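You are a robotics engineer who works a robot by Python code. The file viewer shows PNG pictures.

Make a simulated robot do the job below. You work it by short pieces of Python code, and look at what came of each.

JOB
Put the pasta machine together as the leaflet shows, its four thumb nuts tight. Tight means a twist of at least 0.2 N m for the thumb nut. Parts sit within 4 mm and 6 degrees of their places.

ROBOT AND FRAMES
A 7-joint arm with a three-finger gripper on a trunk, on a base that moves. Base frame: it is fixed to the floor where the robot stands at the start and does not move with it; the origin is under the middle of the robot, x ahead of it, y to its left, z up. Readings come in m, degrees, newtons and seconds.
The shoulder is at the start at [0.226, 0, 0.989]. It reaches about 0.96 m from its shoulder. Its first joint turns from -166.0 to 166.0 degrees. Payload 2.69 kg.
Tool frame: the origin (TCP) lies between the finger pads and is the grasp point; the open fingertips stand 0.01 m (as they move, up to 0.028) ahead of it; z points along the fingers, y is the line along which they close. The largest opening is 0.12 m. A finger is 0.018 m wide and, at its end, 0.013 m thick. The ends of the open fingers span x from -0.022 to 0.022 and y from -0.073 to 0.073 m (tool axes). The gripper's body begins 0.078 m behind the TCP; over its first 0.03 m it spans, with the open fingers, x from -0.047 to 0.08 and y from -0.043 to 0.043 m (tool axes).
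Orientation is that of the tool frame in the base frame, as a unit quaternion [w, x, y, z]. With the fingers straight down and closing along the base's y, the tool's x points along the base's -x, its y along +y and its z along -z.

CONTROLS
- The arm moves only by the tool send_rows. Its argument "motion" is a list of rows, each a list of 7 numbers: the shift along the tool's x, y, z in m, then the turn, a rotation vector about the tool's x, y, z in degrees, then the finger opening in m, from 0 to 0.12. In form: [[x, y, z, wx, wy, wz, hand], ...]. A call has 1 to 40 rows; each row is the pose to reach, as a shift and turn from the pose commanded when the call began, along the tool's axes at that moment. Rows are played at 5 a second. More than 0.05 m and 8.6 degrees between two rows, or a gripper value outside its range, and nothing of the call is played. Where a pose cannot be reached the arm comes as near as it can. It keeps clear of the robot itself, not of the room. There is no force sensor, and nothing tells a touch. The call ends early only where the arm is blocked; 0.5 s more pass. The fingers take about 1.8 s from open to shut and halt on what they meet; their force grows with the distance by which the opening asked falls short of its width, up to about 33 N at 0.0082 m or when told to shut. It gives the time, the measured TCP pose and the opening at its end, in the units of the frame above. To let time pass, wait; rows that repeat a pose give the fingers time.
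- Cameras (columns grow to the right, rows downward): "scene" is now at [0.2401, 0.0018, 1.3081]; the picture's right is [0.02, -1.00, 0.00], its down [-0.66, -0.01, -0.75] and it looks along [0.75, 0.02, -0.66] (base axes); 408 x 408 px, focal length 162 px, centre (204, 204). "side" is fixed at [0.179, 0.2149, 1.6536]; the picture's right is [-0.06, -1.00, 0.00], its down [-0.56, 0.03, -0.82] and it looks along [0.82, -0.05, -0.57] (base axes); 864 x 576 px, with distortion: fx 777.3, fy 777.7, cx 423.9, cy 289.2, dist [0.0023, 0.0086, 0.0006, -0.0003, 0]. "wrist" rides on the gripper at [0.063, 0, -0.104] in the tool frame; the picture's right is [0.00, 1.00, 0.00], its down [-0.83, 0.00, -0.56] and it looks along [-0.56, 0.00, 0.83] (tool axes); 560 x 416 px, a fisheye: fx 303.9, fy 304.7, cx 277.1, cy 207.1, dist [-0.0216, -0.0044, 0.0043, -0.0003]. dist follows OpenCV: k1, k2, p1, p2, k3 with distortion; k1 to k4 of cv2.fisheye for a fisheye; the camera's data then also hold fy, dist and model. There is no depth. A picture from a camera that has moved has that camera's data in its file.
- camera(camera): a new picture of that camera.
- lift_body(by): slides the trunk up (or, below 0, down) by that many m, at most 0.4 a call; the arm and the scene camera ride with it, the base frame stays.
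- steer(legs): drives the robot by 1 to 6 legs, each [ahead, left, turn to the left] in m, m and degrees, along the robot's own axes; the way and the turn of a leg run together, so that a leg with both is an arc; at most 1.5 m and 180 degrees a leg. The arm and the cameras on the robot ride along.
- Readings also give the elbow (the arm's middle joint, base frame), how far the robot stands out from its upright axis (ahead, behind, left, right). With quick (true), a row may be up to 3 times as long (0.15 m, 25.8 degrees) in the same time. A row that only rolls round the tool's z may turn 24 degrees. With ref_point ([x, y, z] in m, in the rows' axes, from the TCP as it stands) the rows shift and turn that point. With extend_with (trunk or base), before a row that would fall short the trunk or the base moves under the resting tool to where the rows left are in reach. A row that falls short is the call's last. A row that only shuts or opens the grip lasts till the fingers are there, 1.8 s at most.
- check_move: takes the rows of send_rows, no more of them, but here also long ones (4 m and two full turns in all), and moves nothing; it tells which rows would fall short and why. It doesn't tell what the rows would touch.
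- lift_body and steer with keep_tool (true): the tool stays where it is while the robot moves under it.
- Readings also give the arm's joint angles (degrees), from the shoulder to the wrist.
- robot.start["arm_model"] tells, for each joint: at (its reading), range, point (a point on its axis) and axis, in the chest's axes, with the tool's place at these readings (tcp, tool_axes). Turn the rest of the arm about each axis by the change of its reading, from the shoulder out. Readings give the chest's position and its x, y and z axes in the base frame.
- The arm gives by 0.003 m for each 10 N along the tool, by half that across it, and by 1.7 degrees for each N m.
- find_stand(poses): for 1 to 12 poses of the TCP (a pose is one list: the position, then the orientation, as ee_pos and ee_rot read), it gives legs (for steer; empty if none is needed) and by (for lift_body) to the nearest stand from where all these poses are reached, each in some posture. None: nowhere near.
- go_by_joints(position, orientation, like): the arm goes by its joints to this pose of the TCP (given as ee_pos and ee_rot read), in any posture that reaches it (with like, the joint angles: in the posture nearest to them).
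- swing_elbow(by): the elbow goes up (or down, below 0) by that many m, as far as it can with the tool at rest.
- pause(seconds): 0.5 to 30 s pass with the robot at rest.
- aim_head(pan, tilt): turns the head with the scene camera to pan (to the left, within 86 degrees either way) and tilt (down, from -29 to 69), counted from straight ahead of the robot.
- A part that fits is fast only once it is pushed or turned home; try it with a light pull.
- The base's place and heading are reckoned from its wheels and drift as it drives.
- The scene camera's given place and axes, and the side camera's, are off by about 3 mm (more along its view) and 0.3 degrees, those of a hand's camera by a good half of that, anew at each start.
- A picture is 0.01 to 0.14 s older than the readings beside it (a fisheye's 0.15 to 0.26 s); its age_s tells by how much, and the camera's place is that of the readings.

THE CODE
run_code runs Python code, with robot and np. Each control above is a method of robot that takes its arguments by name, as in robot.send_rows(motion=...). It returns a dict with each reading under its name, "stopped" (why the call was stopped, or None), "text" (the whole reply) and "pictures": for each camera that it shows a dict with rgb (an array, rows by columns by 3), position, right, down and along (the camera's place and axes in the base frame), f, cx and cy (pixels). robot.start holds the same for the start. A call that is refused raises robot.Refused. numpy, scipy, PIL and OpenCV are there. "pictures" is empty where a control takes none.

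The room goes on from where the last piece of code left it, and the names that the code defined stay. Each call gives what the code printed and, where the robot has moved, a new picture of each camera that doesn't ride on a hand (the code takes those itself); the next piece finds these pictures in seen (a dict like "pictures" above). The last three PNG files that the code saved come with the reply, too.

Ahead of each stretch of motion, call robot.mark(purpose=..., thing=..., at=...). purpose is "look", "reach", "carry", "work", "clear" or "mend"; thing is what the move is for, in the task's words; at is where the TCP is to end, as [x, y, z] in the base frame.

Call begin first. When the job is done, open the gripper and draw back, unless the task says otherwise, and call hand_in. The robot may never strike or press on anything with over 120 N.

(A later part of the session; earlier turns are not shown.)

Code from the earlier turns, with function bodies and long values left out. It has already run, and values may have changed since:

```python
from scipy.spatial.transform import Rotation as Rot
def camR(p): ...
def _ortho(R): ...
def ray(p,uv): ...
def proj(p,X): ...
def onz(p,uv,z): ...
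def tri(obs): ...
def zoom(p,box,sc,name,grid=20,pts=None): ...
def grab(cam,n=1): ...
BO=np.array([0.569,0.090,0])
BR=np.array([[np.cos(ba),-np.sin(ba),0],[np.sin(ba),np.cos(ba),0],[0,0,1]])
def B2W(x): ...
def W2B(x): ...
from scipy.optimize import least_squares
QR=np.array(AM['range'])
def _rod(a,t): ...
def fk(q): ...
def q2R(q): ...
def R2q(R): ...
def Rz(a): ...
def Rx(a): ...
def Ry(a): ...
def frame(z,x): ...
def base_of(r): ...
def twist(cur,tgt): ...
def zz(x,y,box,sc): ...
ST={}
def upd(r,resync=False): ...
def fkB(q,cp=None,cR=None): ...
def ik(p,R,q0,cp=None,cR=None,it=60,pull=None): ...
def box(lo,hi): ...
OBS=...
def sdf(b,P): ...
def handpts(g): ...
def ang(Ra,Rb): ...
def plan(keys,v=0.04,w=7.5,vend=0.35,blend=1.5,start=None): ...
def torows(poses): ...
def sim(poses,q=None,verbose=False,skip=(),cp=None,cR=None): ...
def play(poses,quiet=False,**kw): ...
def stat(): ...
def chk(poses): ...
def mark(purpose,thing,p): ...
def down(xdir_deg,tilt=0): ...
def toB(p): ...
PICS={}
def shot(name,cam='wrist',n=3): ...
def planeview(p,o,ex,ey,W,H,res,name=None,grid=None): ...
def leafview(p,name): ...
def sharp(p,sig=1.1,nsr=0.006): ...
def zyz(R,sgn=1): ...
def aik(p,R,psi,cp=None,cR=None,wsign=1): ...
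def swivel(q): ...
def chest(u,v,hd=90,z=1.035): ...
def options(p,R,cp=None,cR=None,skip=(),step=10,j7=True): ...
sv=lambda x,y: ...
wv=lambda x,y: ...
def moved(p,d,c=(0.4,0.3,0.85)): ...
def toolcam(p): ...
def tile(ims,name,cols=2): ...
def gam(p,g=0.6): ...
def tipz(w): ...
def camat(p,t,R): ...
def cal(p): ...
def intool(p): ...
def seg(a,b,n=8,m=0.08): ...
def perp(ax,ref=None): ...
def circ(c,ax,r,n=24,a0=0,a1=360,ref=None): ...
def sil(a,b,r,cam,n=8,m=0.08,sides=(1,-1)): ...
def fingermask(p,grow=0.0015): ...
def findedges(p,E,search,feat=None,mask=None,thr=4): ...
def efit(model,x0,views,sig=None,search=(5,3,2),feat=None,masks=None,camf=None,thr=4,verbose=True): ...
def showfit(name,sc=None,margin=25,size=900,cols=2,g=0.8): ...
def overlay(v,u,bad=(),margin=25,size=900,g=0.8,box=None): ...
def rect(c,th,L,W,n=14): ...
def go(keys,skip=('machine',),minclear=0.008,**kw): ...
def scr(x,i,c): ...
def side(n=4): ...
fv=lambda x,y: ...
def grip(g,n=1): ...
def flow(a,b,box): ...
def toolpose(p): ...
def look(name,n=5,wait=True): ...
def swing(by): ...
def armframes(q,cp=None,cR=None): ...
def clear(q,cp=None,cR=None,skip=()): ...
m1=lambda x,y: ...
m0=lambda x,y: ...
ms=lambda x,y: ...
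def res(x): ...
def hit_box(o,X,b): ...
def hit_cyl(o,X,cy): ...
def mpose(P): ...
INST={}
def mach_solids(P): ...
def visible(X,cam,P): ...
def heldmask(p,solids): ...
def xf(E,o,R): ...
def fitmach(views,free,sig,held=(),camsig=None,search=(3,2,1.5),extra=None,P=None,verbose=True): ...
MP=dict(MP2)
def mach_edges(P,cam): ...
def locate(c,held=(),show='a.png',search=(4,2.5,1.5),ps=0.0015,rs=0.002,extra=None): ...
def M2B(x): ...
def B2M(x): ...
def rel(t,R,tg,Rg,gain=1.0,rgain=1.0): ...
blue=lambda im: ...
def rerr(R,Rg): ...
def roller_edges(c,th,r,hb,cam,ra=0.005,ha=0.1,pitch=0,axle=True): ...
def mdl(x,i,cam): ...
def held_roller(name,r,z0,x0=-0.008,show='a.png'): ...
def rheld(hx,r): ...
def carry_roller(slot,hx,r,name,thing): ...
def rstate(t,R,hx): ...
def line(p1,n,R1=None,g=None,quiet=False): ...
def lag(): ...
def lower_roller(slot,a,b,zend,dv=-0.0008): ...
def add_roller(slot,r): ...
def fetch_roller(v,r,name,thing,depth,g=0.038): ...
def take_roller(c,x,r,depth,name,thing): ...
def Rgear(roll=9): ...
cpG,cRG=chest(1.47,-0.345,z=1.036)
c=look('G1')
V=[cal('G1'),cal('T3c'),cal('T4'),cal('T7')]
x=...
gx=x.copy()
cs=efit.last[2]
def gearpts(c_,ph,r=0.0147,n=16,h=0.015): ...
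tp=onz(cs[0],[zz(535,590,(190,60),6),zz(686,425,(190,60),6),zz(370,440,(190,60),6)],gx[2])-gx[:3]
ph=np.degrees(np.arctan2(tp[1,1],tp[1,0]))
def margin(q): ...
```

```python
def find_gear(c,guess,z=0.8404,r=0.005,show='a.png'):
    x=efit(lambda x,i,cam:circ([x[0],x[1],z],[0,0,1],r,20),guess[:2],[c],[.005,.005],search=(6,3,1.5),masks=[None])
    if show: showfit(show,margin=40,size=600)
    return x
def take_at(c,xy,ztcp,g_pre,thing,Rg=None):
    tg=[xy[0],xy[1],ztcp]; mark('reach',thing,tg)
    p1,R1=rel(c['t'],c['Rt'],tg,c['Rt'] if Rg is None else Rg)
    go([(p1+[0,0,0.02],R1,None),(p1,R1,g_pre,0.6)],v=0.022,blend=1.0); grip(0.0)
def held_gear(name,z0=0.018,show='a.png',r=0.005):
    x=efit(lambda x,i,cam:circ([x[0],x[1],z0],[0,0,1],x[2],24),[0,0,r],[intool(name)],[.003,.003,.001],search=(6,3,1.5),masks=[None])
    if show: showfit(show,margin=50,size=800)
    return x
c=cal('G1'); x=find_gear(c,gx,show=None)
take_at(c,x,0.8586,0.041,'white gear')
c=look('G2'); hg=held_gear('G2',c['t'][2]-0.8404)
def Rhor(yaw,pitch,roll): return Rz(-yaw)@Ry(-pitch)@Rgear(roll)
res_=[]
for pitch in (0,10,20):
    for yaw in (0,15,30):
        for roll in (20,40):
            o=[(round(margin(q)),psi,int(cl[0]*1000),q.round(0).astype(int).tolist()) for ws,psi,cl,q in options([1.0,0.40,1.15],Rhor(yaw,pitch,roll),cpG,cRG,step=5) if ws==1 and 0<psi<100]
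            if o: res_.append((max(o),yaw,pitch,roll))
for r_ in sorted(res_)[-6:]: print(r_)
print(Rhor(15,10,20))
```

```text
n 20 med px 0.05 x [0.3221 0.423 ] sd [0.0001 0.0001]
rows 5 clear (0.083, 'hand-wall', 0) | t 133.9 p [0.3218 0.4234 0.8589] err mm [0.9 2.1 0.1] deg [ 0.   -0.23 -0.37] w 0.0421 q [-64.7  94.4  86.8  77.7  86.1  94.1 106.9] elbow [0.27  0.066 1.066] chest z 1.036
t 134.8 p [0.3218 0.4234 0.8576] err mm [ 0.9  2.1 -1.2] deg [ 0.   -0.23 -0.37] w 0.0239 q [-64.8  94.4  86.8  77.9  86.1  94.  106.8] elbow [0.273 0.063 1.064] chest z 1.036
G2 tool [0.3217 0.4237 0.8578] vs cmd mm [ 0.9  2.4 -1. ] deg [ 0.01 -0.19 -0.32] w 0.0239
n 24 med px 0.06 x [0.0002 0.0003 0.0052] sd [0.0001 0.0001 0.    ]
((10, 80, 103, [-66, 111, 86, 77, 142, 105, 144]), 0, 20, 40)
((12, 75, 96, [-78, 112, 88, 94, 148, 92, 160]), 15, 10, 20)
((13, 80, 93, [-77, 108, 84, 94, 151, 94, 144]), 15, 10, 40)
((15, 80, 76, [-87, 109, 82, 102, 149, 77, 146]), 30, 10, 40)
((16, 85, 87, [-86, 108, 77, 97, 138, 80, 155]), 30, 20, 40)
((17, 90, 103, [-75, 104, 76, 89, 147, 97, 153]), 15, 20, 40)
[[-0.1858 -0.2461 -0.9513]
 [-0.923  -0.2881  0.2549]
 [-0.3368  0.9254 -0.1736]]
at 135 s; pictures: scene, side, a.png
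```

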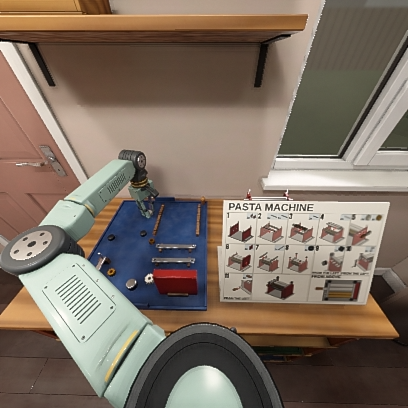

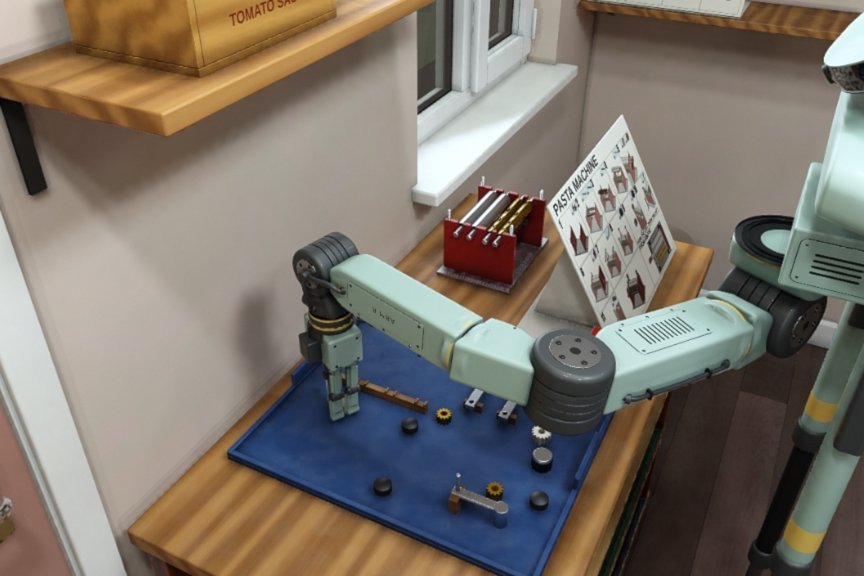

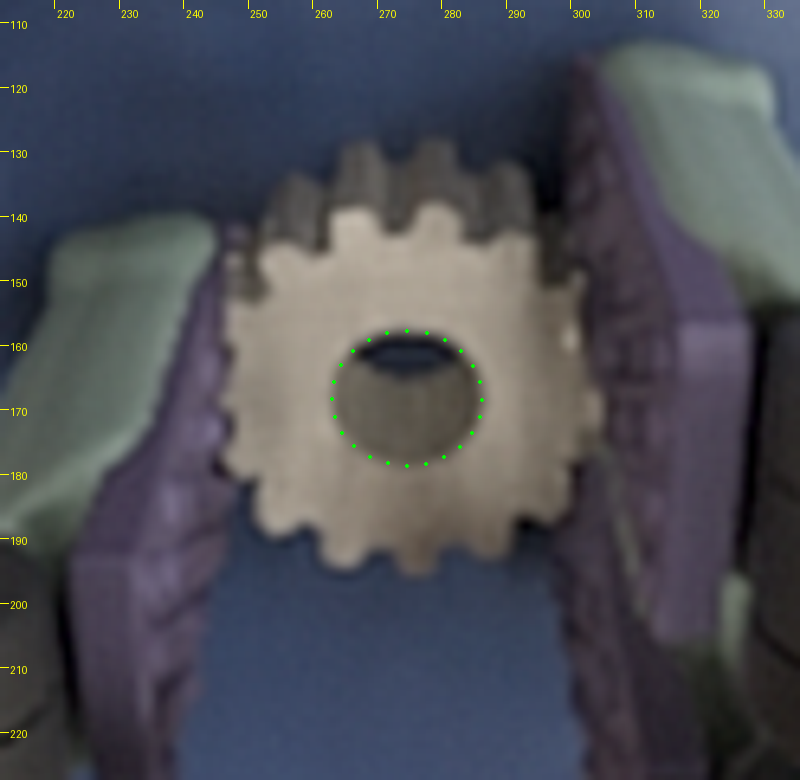

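```python
RCAR=Rhor(15,14,36); UG=1.47
def baseB(): return ST['cp']-ST['cR']@np.array([0.1254,0,0])
def drive_clear(u1,v1=None):
    b=baseB(); d=np.array([u1-b[0],0 if v1 is None else v1-b[1],0])
    return min(clear(ST['q'],ST['cp']+d*f,ST['cR']) for f in np.linspace(0,1,40))
def drive(u1,v1=-0.345,hd=90):
    cl=drive_clear(u1,v1); print('drive clearance',cl)
    if cl[0]<0.02: print('NOT DRIVEN'); return False
    b=baseB(); h0=np.degrees(np.arctan2(ST['cR'][1,0],ST['cR'][0,0]))
    r=robot.steer(legs=[twist(np.array([b[0],b[1],h0]),np.array([u1,v1,hd]))]); upd(r,True); print(r['stopped'],'base',baseB().round(4),np.degrees(np.arctan2(ST['cR'][1,0],ST['cR'][0,0])).round(2)); stat(); return not r['stopped']
mark('carry','white gear',M2B([0.115,MP['s1'],-0.017]))
pcar=np.array([baseB()[0]-0.47,0.40,1.16])
keys=[(ST['pc']+[0,0,0.05],None,None,0.8),(pcar,RCAR,None)]
ps=plan(keys); print(len(ps),sim(ps),chk(ps))
go(keys); print(swivel(ST['q']),drive_clear(UG))
```

```text
16 (array([-77.136 , 124.    ,  96.2901,  91.2274, 132.4209,  84.0812, 139.3765]), np.float64(0.0), (0.085, 'hand-wall', 0)) every row is in reach
rows 16 clear (0.085, 'hand-wall', 0) | t 139.1 p [0.1112 0.4002 1.1585] err mm [-0.8  0.2 -1.5] deg [ 0.05 -0.3   0.16] w 0.0239 q [-77.3 116.1  88.2  90.8 139.7  89.7 145.3] elbow [ 0.274 -0.015  1.194] chest z 1.034
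71.90001648683584 (0.081, 'fore-leaf')
at 139 s; pictures: scene, side
```

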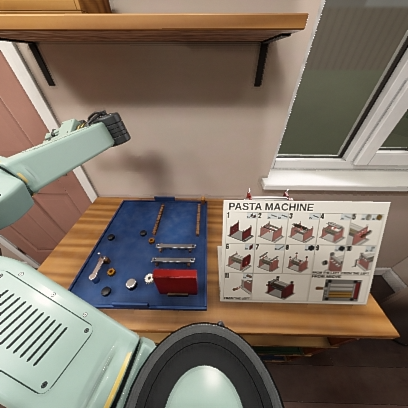

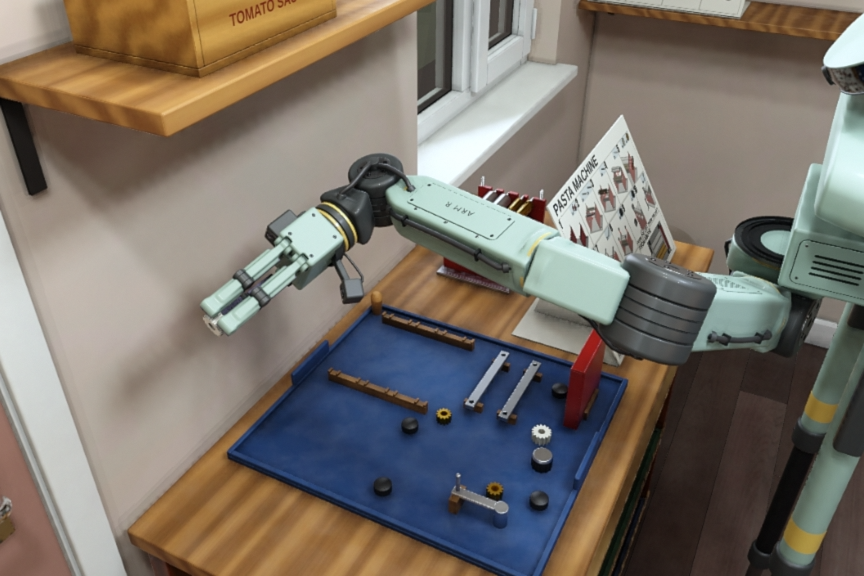

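```python
drive(UG)
C6=toB(grab('scene',3))
chkp=np.array([[1.0445,0.22,1.083],[1.0448,0.0697,0.8246],[0.6233,0.2212,1.083],[1.0887,0.0024,0.82],[0.837,0.5155,0.9343],[1.7098,0.5071,0.9376]])
zoom(C6,(0,100,300,330),4.4,'a.png',20,proj(C6,chkp))
S8=side(2); t,R=ST['p'],ST['R']; zoom(S8,(440,0,700,200),4,'b.png',20,proj(S8,np.vstack([t+R@[0,0,0.031],fkB(ST['q'])[2][[3,5]]])))
```

```text
drive clearance (0.081, 'fore-leaf')
None base [ 1.4632 -0.3406  1.0347] 90.84
t 146.1 p [0.9819 0.3979 1.159 ] err mm [0. 0. 0.] deg [0. 0. 0.] w 0.0239 q [-77.4 116.1  88.2  91.  139.6  89.8 145.2] elbow [ 1.15  -0.016  1.193] chest z 1.035
at 146 s; pictures: scene, side, a.png, b.png
```

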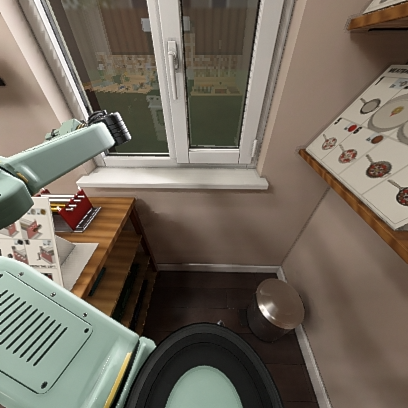

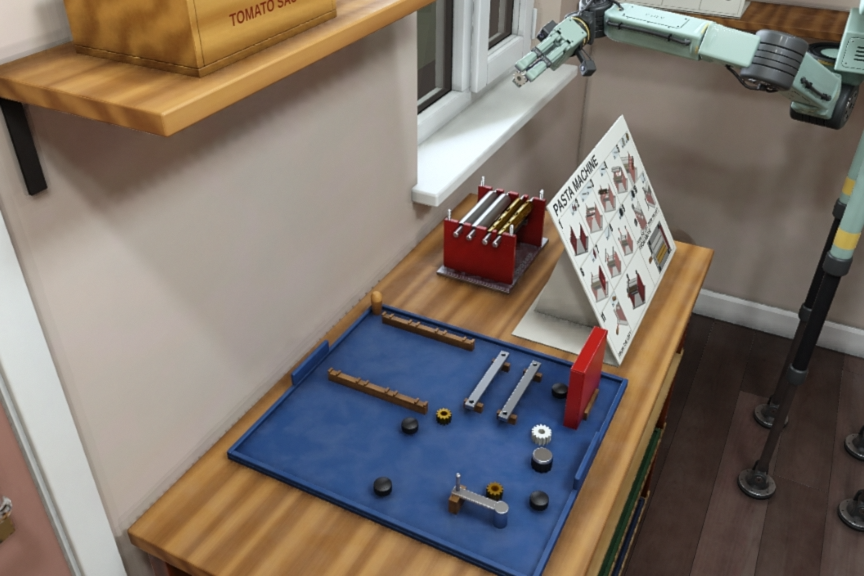

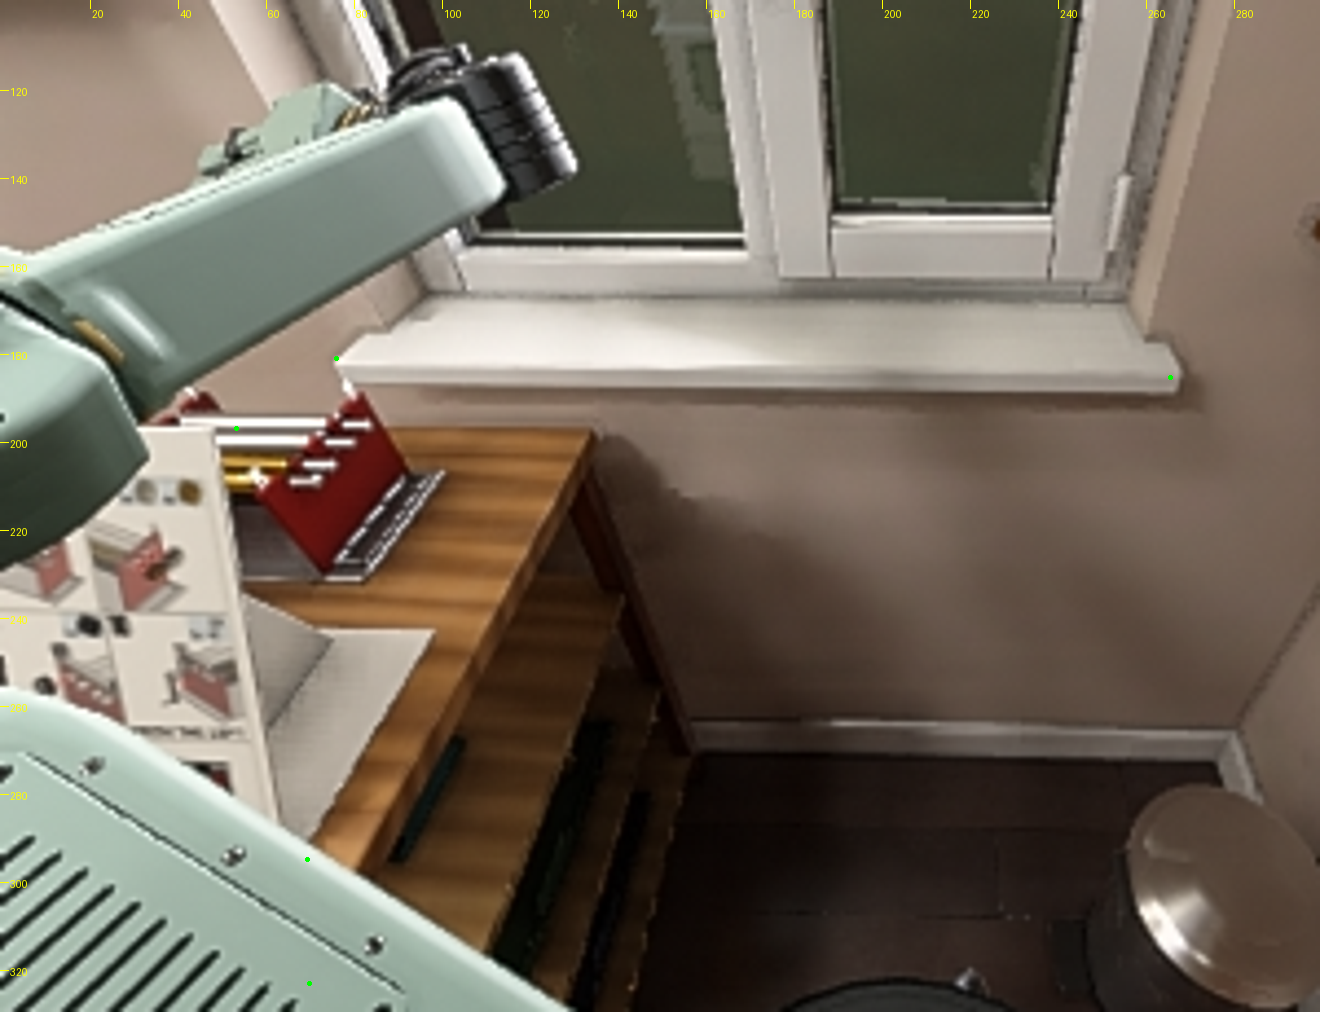

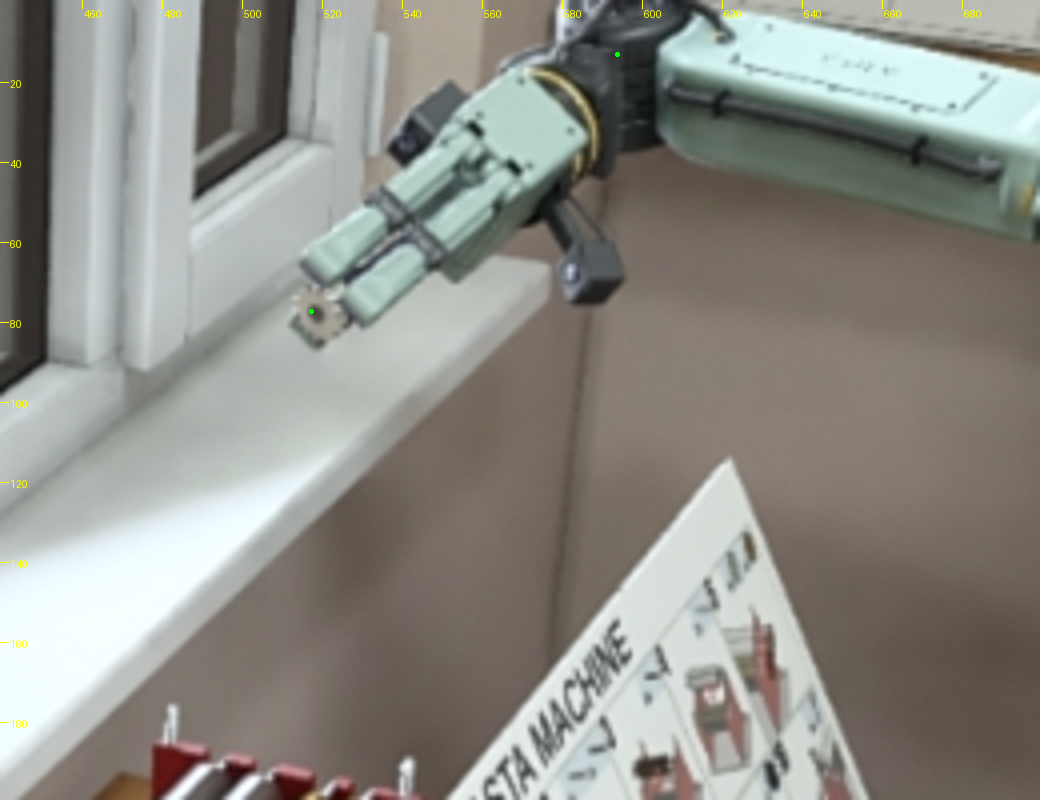

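```python
keys=[([1.003,0.412,1.03],Rgear(12),None),([1.003,0.418,0.919],Rgear(9),None,0.8)]
ps=plan(keys); print(len(ps),sim(ps,verbose=False),chk(ps))
go(keys,skip=()); print(swivel(ST['q']),clear(ST['q']))
c=look('G3'); zoom(gam(sharp(c,1.0,0.015),0.8),(0,0,560,340),2.6,'a.png',20,proj(c,xf(mach_edges(MP,None),*mpose(MP))[:,:3]))
```

```text
11 (array([-57.0823,  99.9381, 120.3133,  82.2272, 155.812 , 105.5392, 141.8428]), np.float64(0.0), (0.034, 'hand-sill', 8)) every row is in reach
rows 11 clear (0.034, 'hand-sill', 8) | t 148.7 p [1.0048 0.4163 0.9187] err mm [ 1.8 -1.7 -0.3] deg [-0.17  0.07  0.12] w 0.0239 q [-54.4 103.8 126.3  82.5 149.3 103.8 137.5] elbow [1.183 0.109 1.1  ] chest z 1.035
53.011946056231075 (0.039, 'wrist-sill')
G3 tool [1.0051 0.4171 0.918 ] vs cmd mm [ 2.1 -0.9 -1. ] deg [-0.22 -0.09 -0.06] w 0.0239
at 149 s; pictures: scene, side, a.png
```

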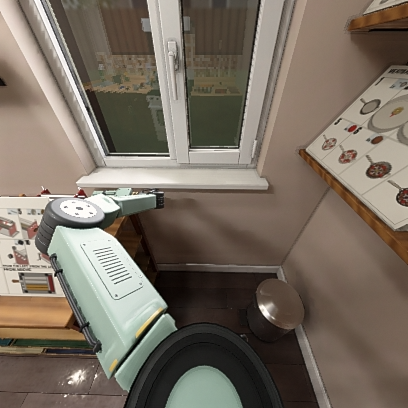

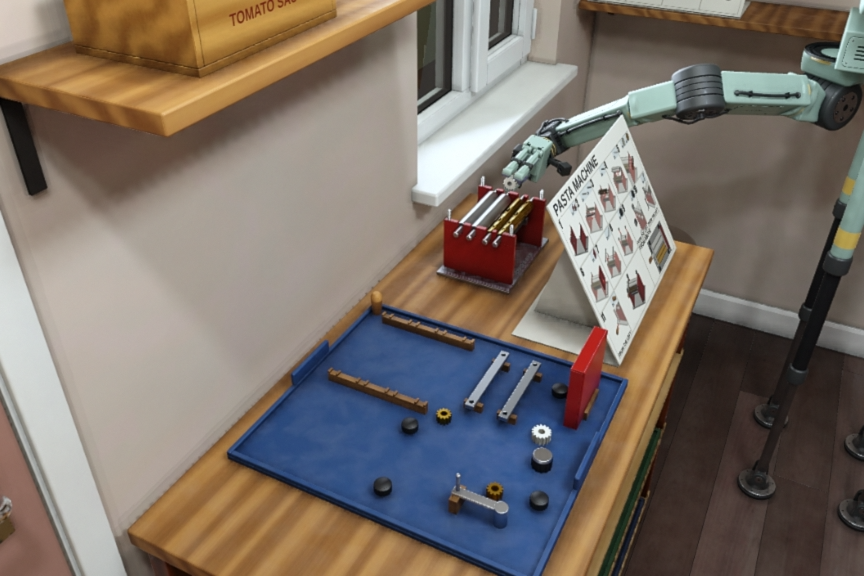

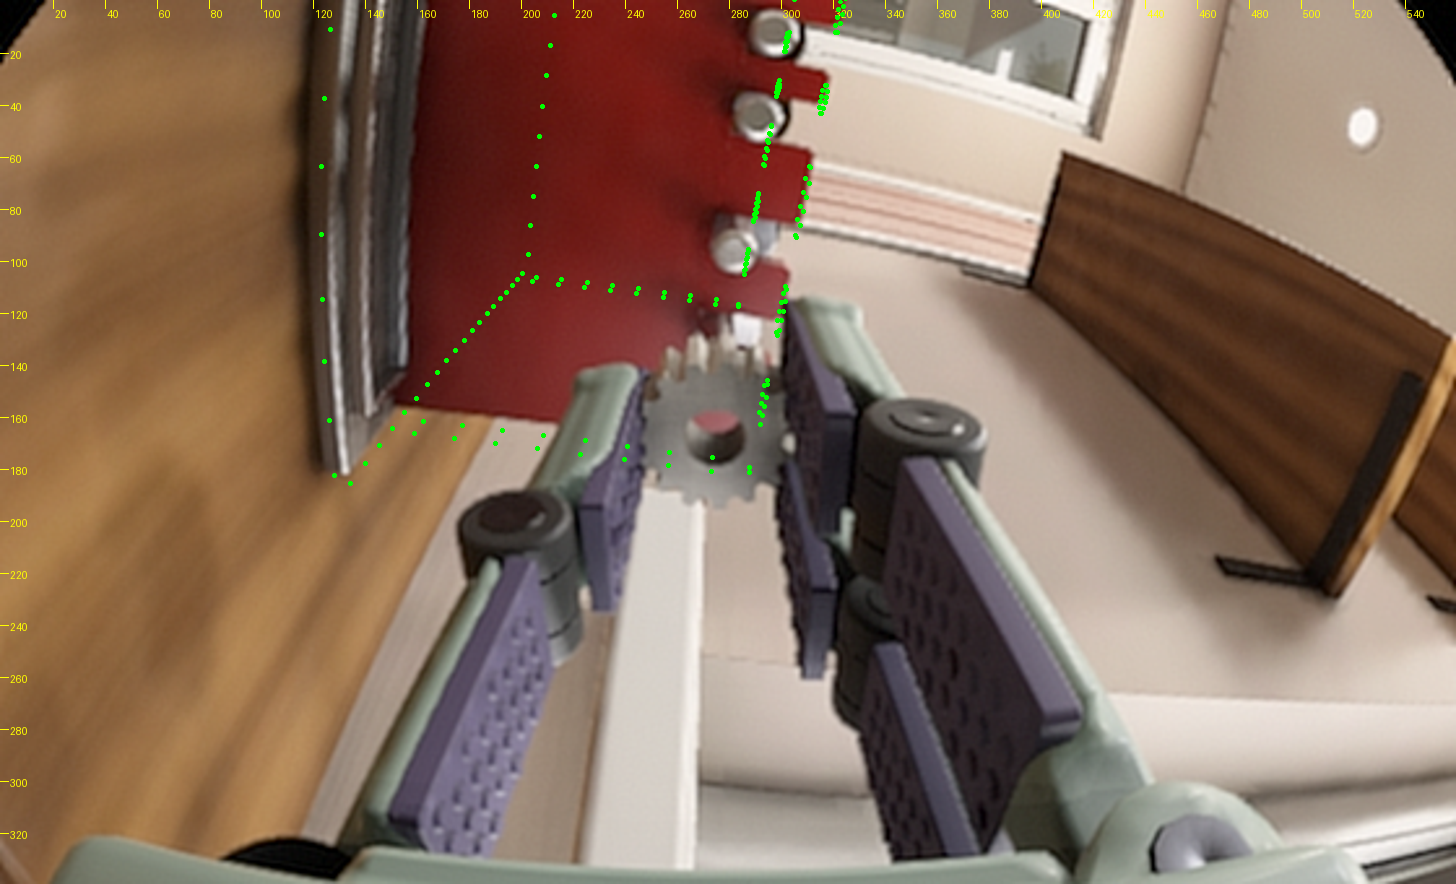

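```python
g3=lambda x,y:zz(x,y,(0,0),2.6)
def pnp(c,X,uv,ps=0.02,rs=(0.002,0.002,0.015)):
    X=np.array([M2B(x) for x in X])
    so=least_squares(lambda d:np.r_[((proj(moved(c,d,c['t']),X)-uv)/0.7).ravel(),d[:3]/[ps,ps,0.002],d[3:]/rs],np.zeros(6),x_scale=0.001)
    print('pnp',so.x*1000,so.fun.round(1)); d=so.x; return camat(c,c['t']+d[:3],Rot.from_rotvec(d[3:]).as_matrix()@c['Rt'])
G_,T_,L_,H_=MP['G'],MP['T'],MP['L'],MP['H']
c1=pnp(c,[[0.101,MP[k],-0.017] for k in ('s4','s3','s2')]+[[G_+T_,L_,-H_],[MP['br'],MP['bw'],-H_]],np.array([g3(775,33),g3(758,117),g3(733,251),g3(393,403),g3(347,472)]))
def vis_pts(c,E): 
    o,R=mpose(MP); return xf(E[visible(E[:,:3],R.T@(c['position']-o),MP)],o,R)[:,:3]
ax=np.vstack([circ([0.101,MP[k],-0.017],[1,0,0],0.0035,12) for k in ('s1','s2','s3','s4')]+[circ([0.0995,MP[k],-0.017],[1,0,0],0.005,12) for k in ('s1','s2','s3','s4')])
tile([overlay(c1,proj(c1,vis_pts(c1,np.vstack([mach_edges(MP,None),ax]))),box=(240,0,340,140),size=1100),overlay(c1,proj(c1,vis_pts(c1,np.vstack([mach_edges(MP,None),ax]))),box=(105,0,245,195),size=1100)],'a.png')
```

```text
pnp [ 7.4757  3.6044 -1.4254  3.8484 -0.2085 -1.7986] [-0.9 -2.5 -0.7  0.1 -0.3  0.2  0.3  1.7  2.4  0.5  0.4  0.2 -0.7  1.9 -0.1 -0.1]
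at 149 s; pictures: a.png
```

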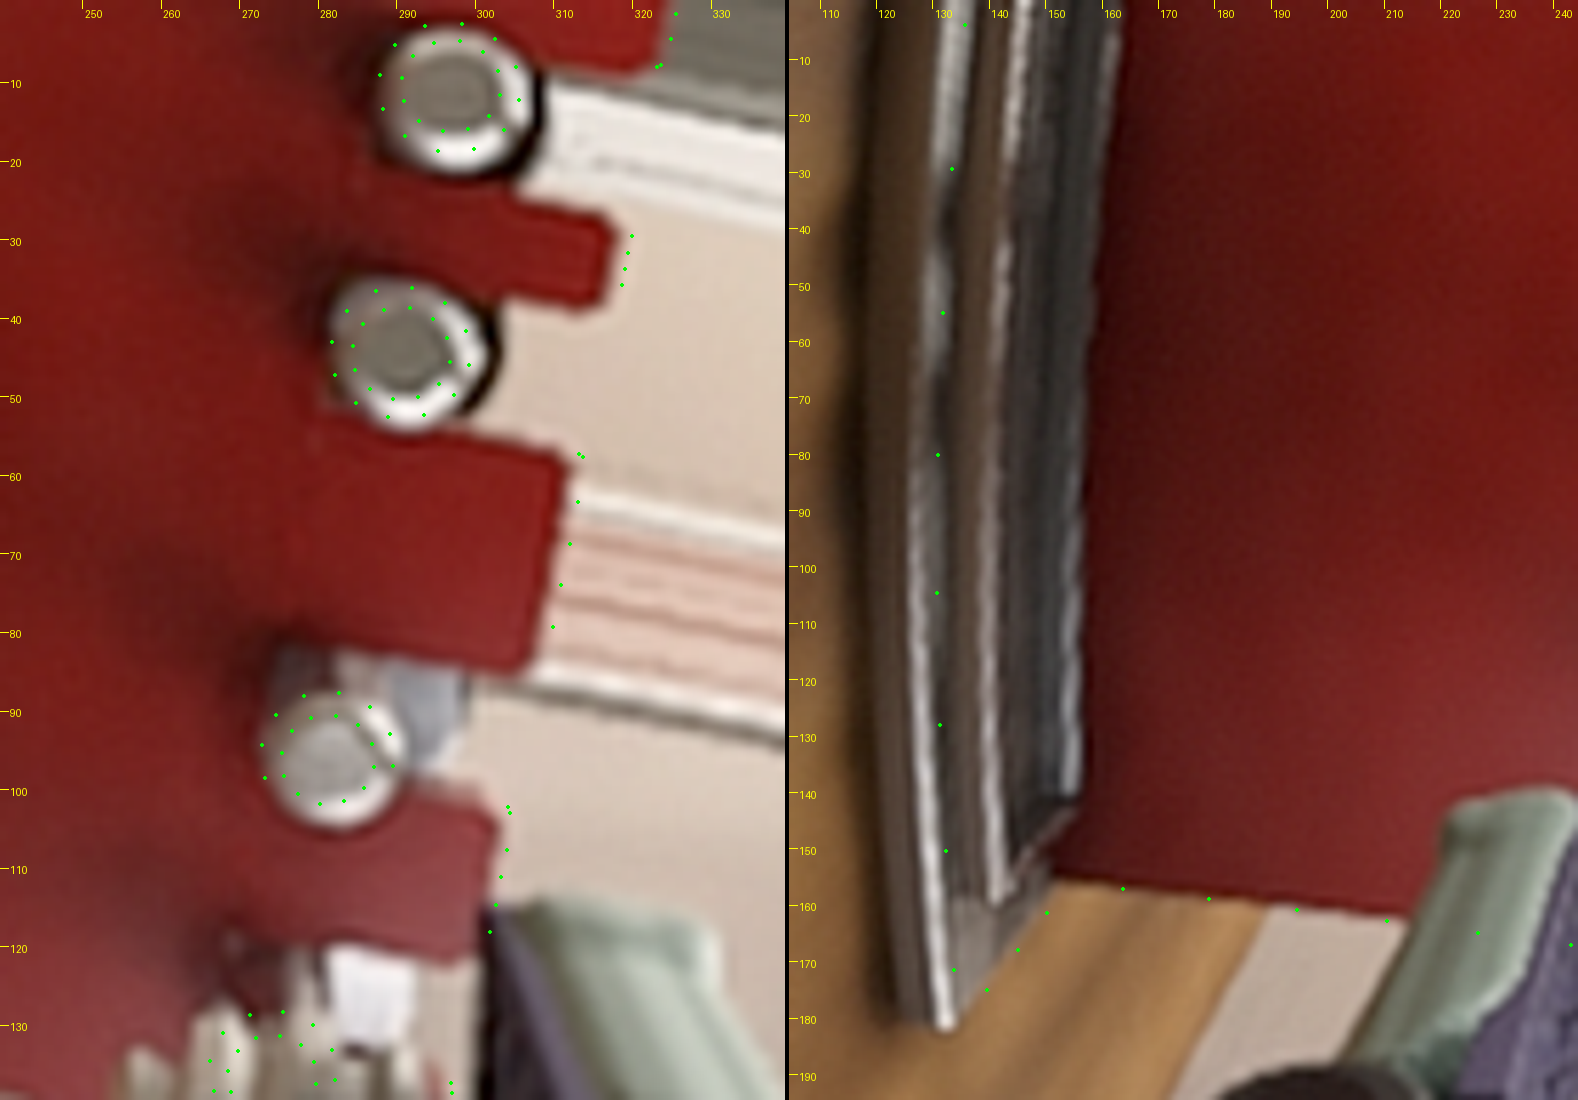

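```python
for k in ('s1','s2','s3','s4'): MP['a'+k]=MP[k]; MP['x'+k]=0.0
MP.update(az=-0.017,sw2=0.0056,rf=0.0032,ha=0.101)
def side_edges(P,cam,sx=1,axles=('s1','s2','s3','s4')):
    G,T,L,H=[P[k] for k in ('G','T','L','H')]; xo,xi=sx*(G+T),sx*G; E=[]
    ys=[L]+[P[k]+d for k in ('s1','s2','s3','s4') for d in (P['sw2'],-P['sw2'])]+[-L]; cm=side_edges.cam
    for j in range(0,10,2):
        a,b=(0.057 if j==0 else ys[j]-0.002),(-0.057 if j==8 else ys[j+1]+0.002); E.append(seg([xo if cm[2]<0 else xi,a,0],[xo if cm[2]<0 else xi,b,0],5,0.1))
        for y_,mat in ((ys[j],-1),(ys[j+1],1)):
            x_=xi if (cm[1]-y_)*mat<0 else xo
            E.append(seg([x_,y_,-0.003],[x_,y_,-H+0.004],16,0.03) if abs(y_)==L else seg([x_,y_,-0.003],[x_,y_,-0.0075],3,0.1))
    for k in axles:
        xe=sx*P['ha']+P['x'+k]; E+=[circ([xe,P['a'+k],P['az']],[1,0,0],P['rf'],12),circ([xe-sx*0.002,P['a'+k],P['az']],[1,0,0],0.005,14)]
    return np.vstack(E)
def fit_side(c,held,free=(),sig=(),sx=1,axles=('s1','s2','s3','s4'),search=(3,2,1.3),cs=(.003,.003,.002,.003,.002,.004),show='a.png',P=None):
    P=dict(MP if P is None else P); o,R=mpose(P); cm=R.T@(c['position']-o); side_edges.cam=cm; nf=len(free)
    sv_=dict(INST)
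    for k in ('s1','s2','s3','s4'): INST[k]=[INST[k][0],('cyl',[-0.098,MP[k],-0.017],[0.098,MP[k],-0.017],0.0048)]
    vis=visible(side_edges(P,cm,sx,axles)[:,:3],cm,P); INST.update(sv_)
    def model(x,i,cam):
        Q=dict(P); Q.update(zip(free,x[:nf])); return xf(side_edges(Q,cm,sx,axles)[vis],o,R)
    x=efit(model,[P[k] for k in free]+[0]*6,[c],list(sig)+list(cs),search,masks=[heldmask(c,held)],camf=lambda x,i,v:moved(v,x[nf:],v['t']),thr=5,verbose=bool(nf))
    P.update(zip(free,x[:nf])); d=x[nf:]; t=c['t']+d[:3]; Rt=Rot.from_rotvec(d[3:]).as_matrix()@c['Rt']
    print('side fit: n',efit.last[3][0][2].sum(),'corr mm',(d[:3]*1000).round(1),'deg',np.degrees(d[3:]).round(2),'tool in frame',B2M(t).round(4))
    if show: showfit(show,margin=10,size=900)
    return t,Rt,P
HG=[('cyl',[0,0,0.0174],[0,0,0.0314],0.0147)]
# axle places from the last top picture
t,R=locate(cal('M22'),show=None); cT=camat(PICS['M22'],t,R)
def mdl(x,i,cam):
    o,Rm=mpose(MP); return np.vstack([roller_edges(o+Rm@[x[k],x[4+k],x[8]],MP['yaw'],0.0126 if k<2 else 0.0098,0.0735,cam,axle=False) for k in range(4)])
x=efit(mdl,[0]*4+[MP[k] for k in ('s1','s2','s3','s4')]+[-0.017],[cT],[.001]*4+[.0005]*4+[.001],search=(2,1.5))
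t,R,P=fit_side(c1,HG,['as2','as3','as4','az','sw2','rf','ha'],[.0004]*3+[.001,.0005,.0005,.0007])
print(rerr(R,Rgear(9)))
```

```text
locate: n 99 corr mm [-0.8  0.8 -0.4] deg [-0.12  0.05 -0.01] tool in frame [0.0063 0.0138 0.0659]
n 108 med px 0.2 x [-0.0005 -0.0005  0.0006  0.0005  0.0384  0.0114 -0.02   -0.0405 -0.017 ] sd [0.0001 0.0001 0.0001 0.0001 0.0001 0.0001 0.0001 0.0002 0.0002]
n 98 med px 0.16 x [ 0.0115 -0.0204 -0.0407 -0.0156  0.0058  0.0032  0.1013  0.0014 -0.0006  0.0006  0.0001 -0.0003  0.0013] sd [0.0002 0.0001 0.0002 0.0001 0.0001 0.0001 0.0006 0.0004 0.0004 0.0002 0.0016 0.0019 0.0037]
side fit: n 98 corr mm [ 1.4 -0.6  0.6] deg [ 0.   -0.02  0.07] tool in frame [ 0.1763  0.0313 -0.0169]
[ 0.   -0.12 -0.09]
at 149 s; pictures: a.png
```

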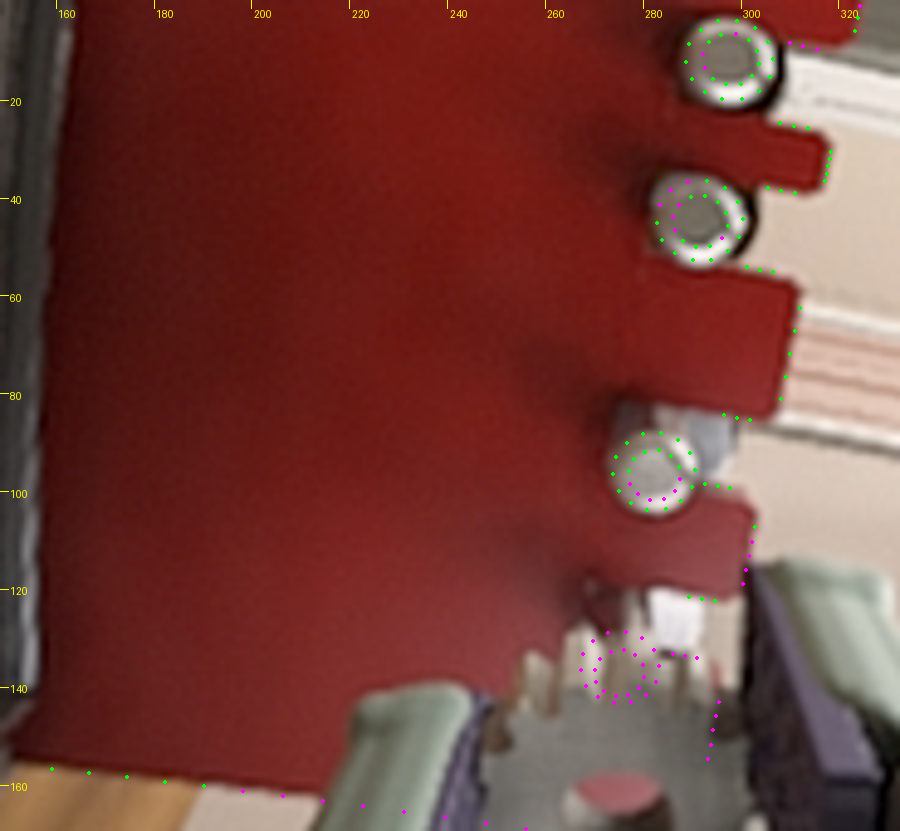

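```python
MP.update({k:P[k] for k in ('as2','as3','as4','az','sw2','rf','ha')}); MP['as1']=0.0382
def reanchor(c,t,R):
    """shift the bench frame so that the readings of picture c agree with the pose (t,R) found against the pasta frame"""
    global BO,BR
    yaw=Rot.from_matrix(R@c['Rt'].T).as_rotvec(degrees=True)[2]; A=Rz(yaw); b=t-A@c['t']; b[2]=0
    # new = A@old + b
    BO=BO-BR@A.T@b; BR=BR@A.T
    ST['pc']=A@ST['pc']+b; ST['Rc']=A@ST['Rc']; upd(ST['r']); print('re-anchored by',((t-c['t'])*1000).round(1),round(yaw,2))
reanchor(c,t,R); stat()
def gear_err(t,R,hg,slot,zf=0.0314):
    e=B2M(t+R@np.array([hg[0],hg[1],zf])); e=e-[0,MP['a'+slot],MP['az']]; print('gear face x',e[0].round(4),'off axis mm',(e[1:]*1000).round(2),'tilt',rerr(R,Rz(MP['yaw'])@Rgear(9))); return e
hg=held_gear('G3',0.0174,show=None); e=gear_err(t,R,hg,'s1')
p1=ST['pc']+np.array([0.1053,0,0])-e
go([(p1+[0.012,0,0],None,None),(p1,None,None,0.6)],v=0.012,blend=1.0,skip=())
c=look('G4'); t,R,_=fit_side(c,HG,cs=(.001,.001,.001,.002,.002,.002)); e=gear_err(t,R,hg,'s1')
```

```text
re-anchored by [ 8.9  3.  -0.8] -0.03
t 149.2 p [1.0135 0.4193 0.9186] err mm [ 1.6 -1.7 -0.4] deg [-0.17  0.07  0.12] w 0.0239 q [-54.4 103.8 126.3  82.5 149.3 103.8 137.5] elbow [1.192 0.112 1.1  ] chest z 1.035
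n 23 med px 0.12 x [0.0004 0.0003 0.0052] sd [0.0001 0.0001 0.    ]
gear face x 0.1449 off axis mm [-7.28 -1.09] tilt [ 0.   -0.12 -0.06]
rows 6 clear (0.027, 'wrist-sill', 3) | t 150.7 p [0.972  0.4277 0.9196] err mm [-0.3 -0.6 -0.5] deg [-0.17  0.07  0.12] w 0.0239 q [-54.4 103.  127.9  75.7 149.9  97.4 139.2] elbow [1.193 0.112 1.096] chest z 1.035
G4 tool [0.9726 0.4282 0.9187] vs cmd mm [ 0.3 -0.1 -1.4] deg [-0.31 -0.05  0.13] w 0.0239
side fit: n 72 corr mm [ 0.2  0.6 -0.7] deg [ 0.12 -0.07 -0.06] tool in frame [ 0.1351  0.0399 -0.0162]
gear face x 0.1037 off axis mm [ 1.29 -0.35] tilt [-0.19 -0.12  0.07]
at 151 s; pictures: scene, side, a.png
```

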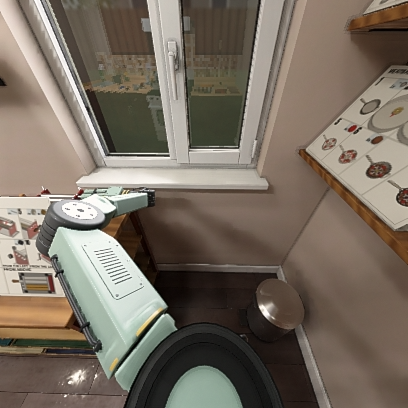

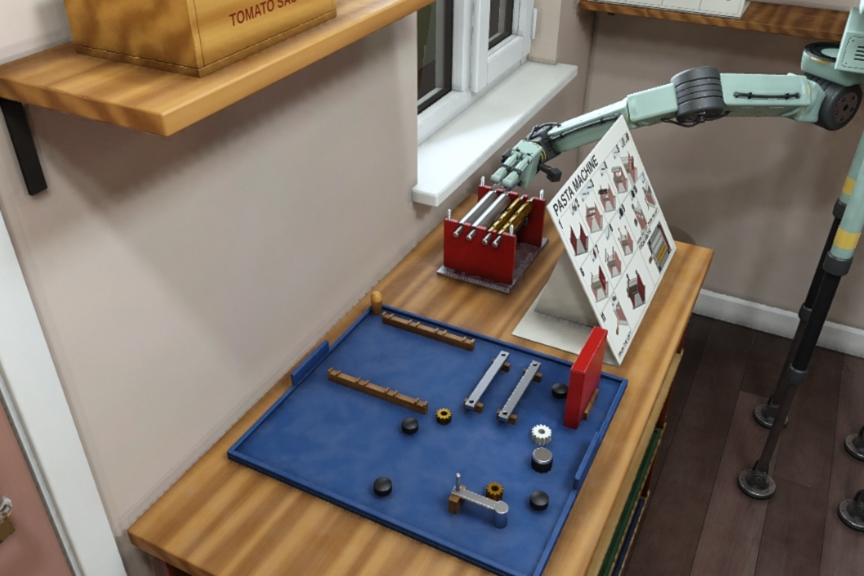

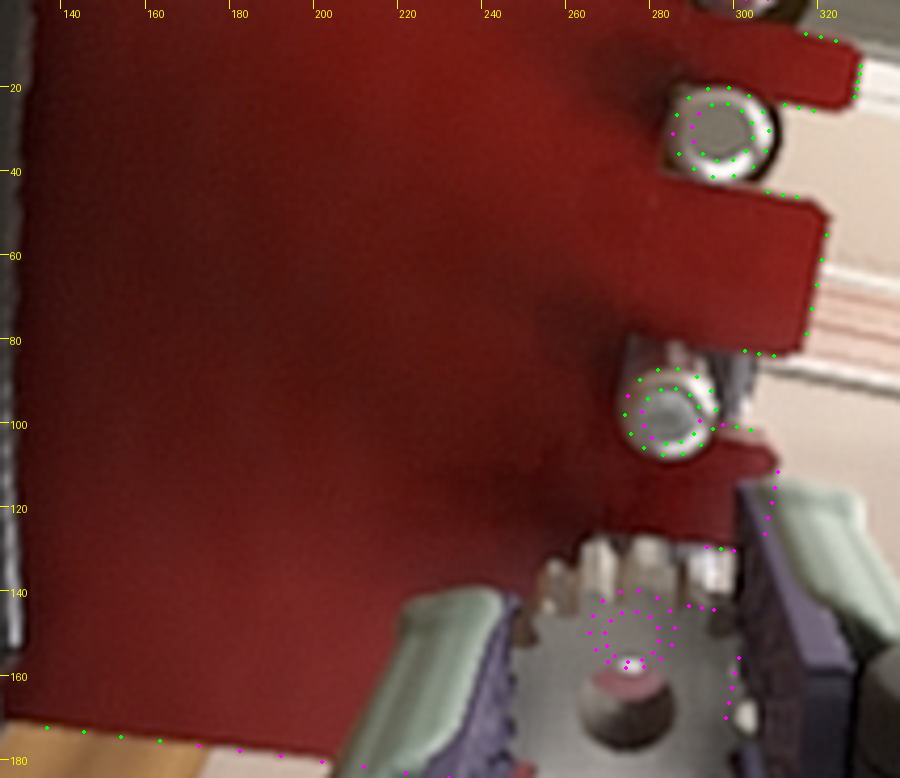

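```python
p1=ST['pc']+np.array([0,-e[1],-e[2]]); l0=lag()
play([(p1,ST['Rc'],0.0),(p1+[-0.001,0,0],ST['Rc'],0.0),(p1+[-0.004,0,0],ST['Rc'],0.0),(p1+[-0.007,0,0],ST['Rc'],0.0)])
c=look('G5'); t,R,_=fit_side(c,HG,cs=(.001,.001,.001,.002,.002,.002)); hg2=held_gear('G5',0.0174,show=None); e=gear_err(t,R,hg,'s1')
```

```text
t 152.3 p [0.9655 0.4261 0.9205] err mm [ 0.2 -0.9  0.1] deg [-0.17 -0.1   0.03] w 0.0239 q [-55.3 102.6 127.   75.4 151.   97.  140. ] elbow [1.187 0.109 1.093] chest z 1.035
G5 tool [0.966  0.4267 0.9193] vs cmd mm [ 0.7 -0.3 -1.1] deg [-0.29 -0.16 -0.  ] w 0.0239
side fit: n 72 corr mm [ 0.1  0.6 -0.7] deg [ 0.12 -0.06 -0.03] tool in frame [ 0.1285  0.0384 -0.0156]
n 21 med px 0.14 x [0.0004 0.0004 0.0052] sd [0.0001 0.0001 0.    ]
gear face x 0.0971 off axis mm [-0.16  0.2 ] tilt [-0.17 -0.22 -0.03]
at 153 s; pictures: scene, side, a.png
```

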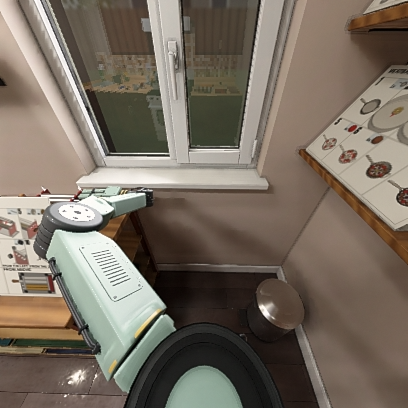

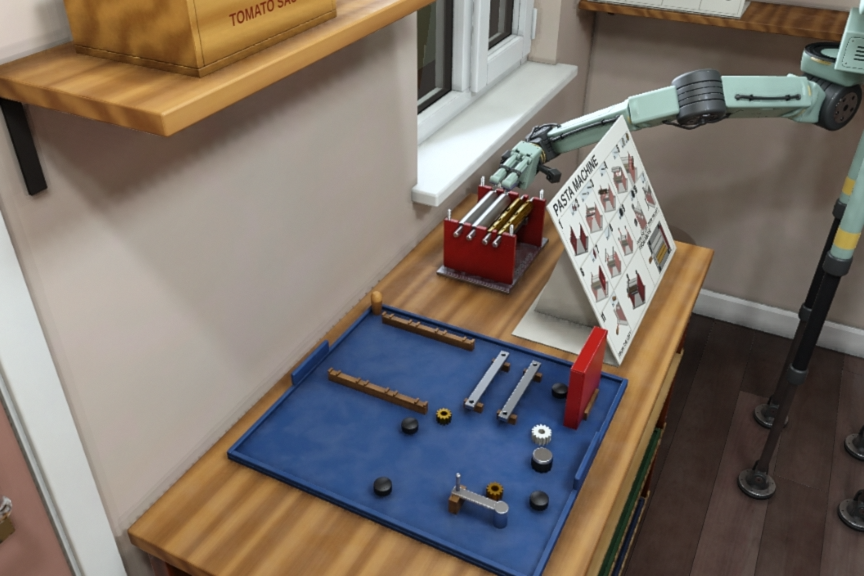

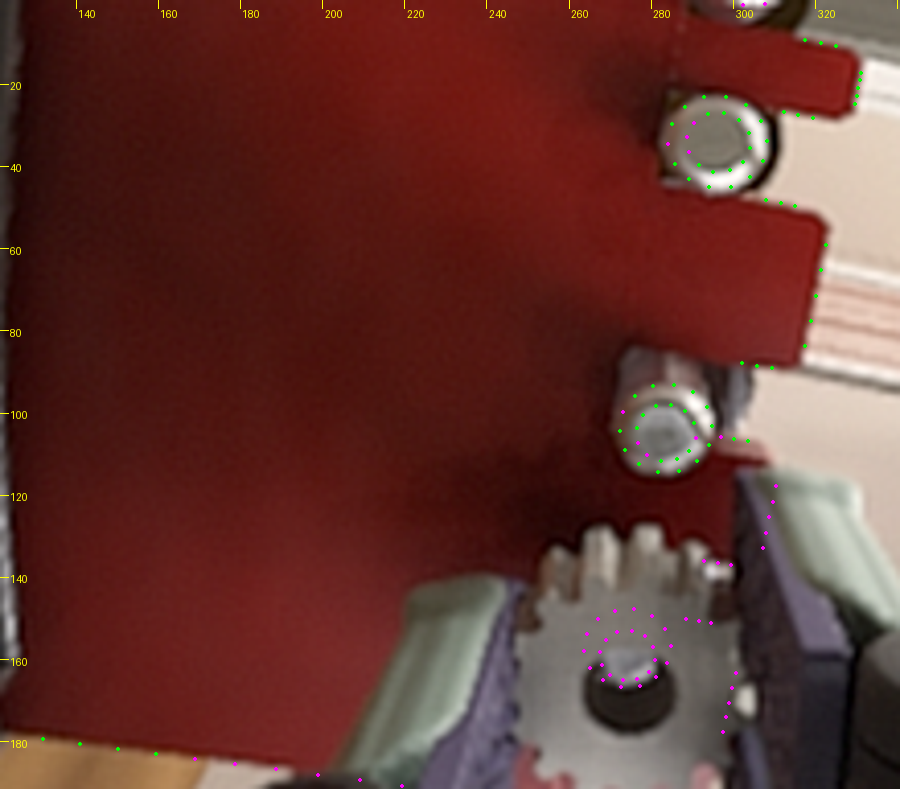

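```python
mark('work','white gear',M2B([0.1148,MP['s1'],-0.016]))
line(ST['pc']+[-0.0125,0,0],4)
c=look('G6'); t,R,_=fit_side(c,HG,cs=(.001,.001,.001,.002,.002,.002)); hg2=held_gear('G6',0.0174,show=None); e=gear_err(t,R,hg,'s1')
```

```text
t 154.0 p [0.953  0.4267 0.9192] err mm [ 0.2 -0.3 -1.2] deg [-0.17  0.07  0.12] w 0.0239 q [-55.5 102.3 127.5  73.8 151.3  95.4 140.3] elbow [1.187 0.108 1.091] chest z 1.035
G6 tool [0.9537 0.4274 0.9188] vs cmd mm [ 0.9  0.4 -1.6] deg [-0.22 -0.06 -0.03] w 0.0239
side fit: n 74 corr mm [ 0.1 -0.5 -0.3] deg [ 0.18 -0.13 -0.09] tool in frame [ 0.1162  0.038  -0.0156]
n 24 med px 0.12 x [-0.0007  0.0002  0.0037] sd [0.0001 0.0001 0.    ]
gear face x 0.0848 off axis mm [-0.53  0.22] tilt [-0.05 -0.18 -0.11]
at 154 s; pictures: scene, side, a.png
```

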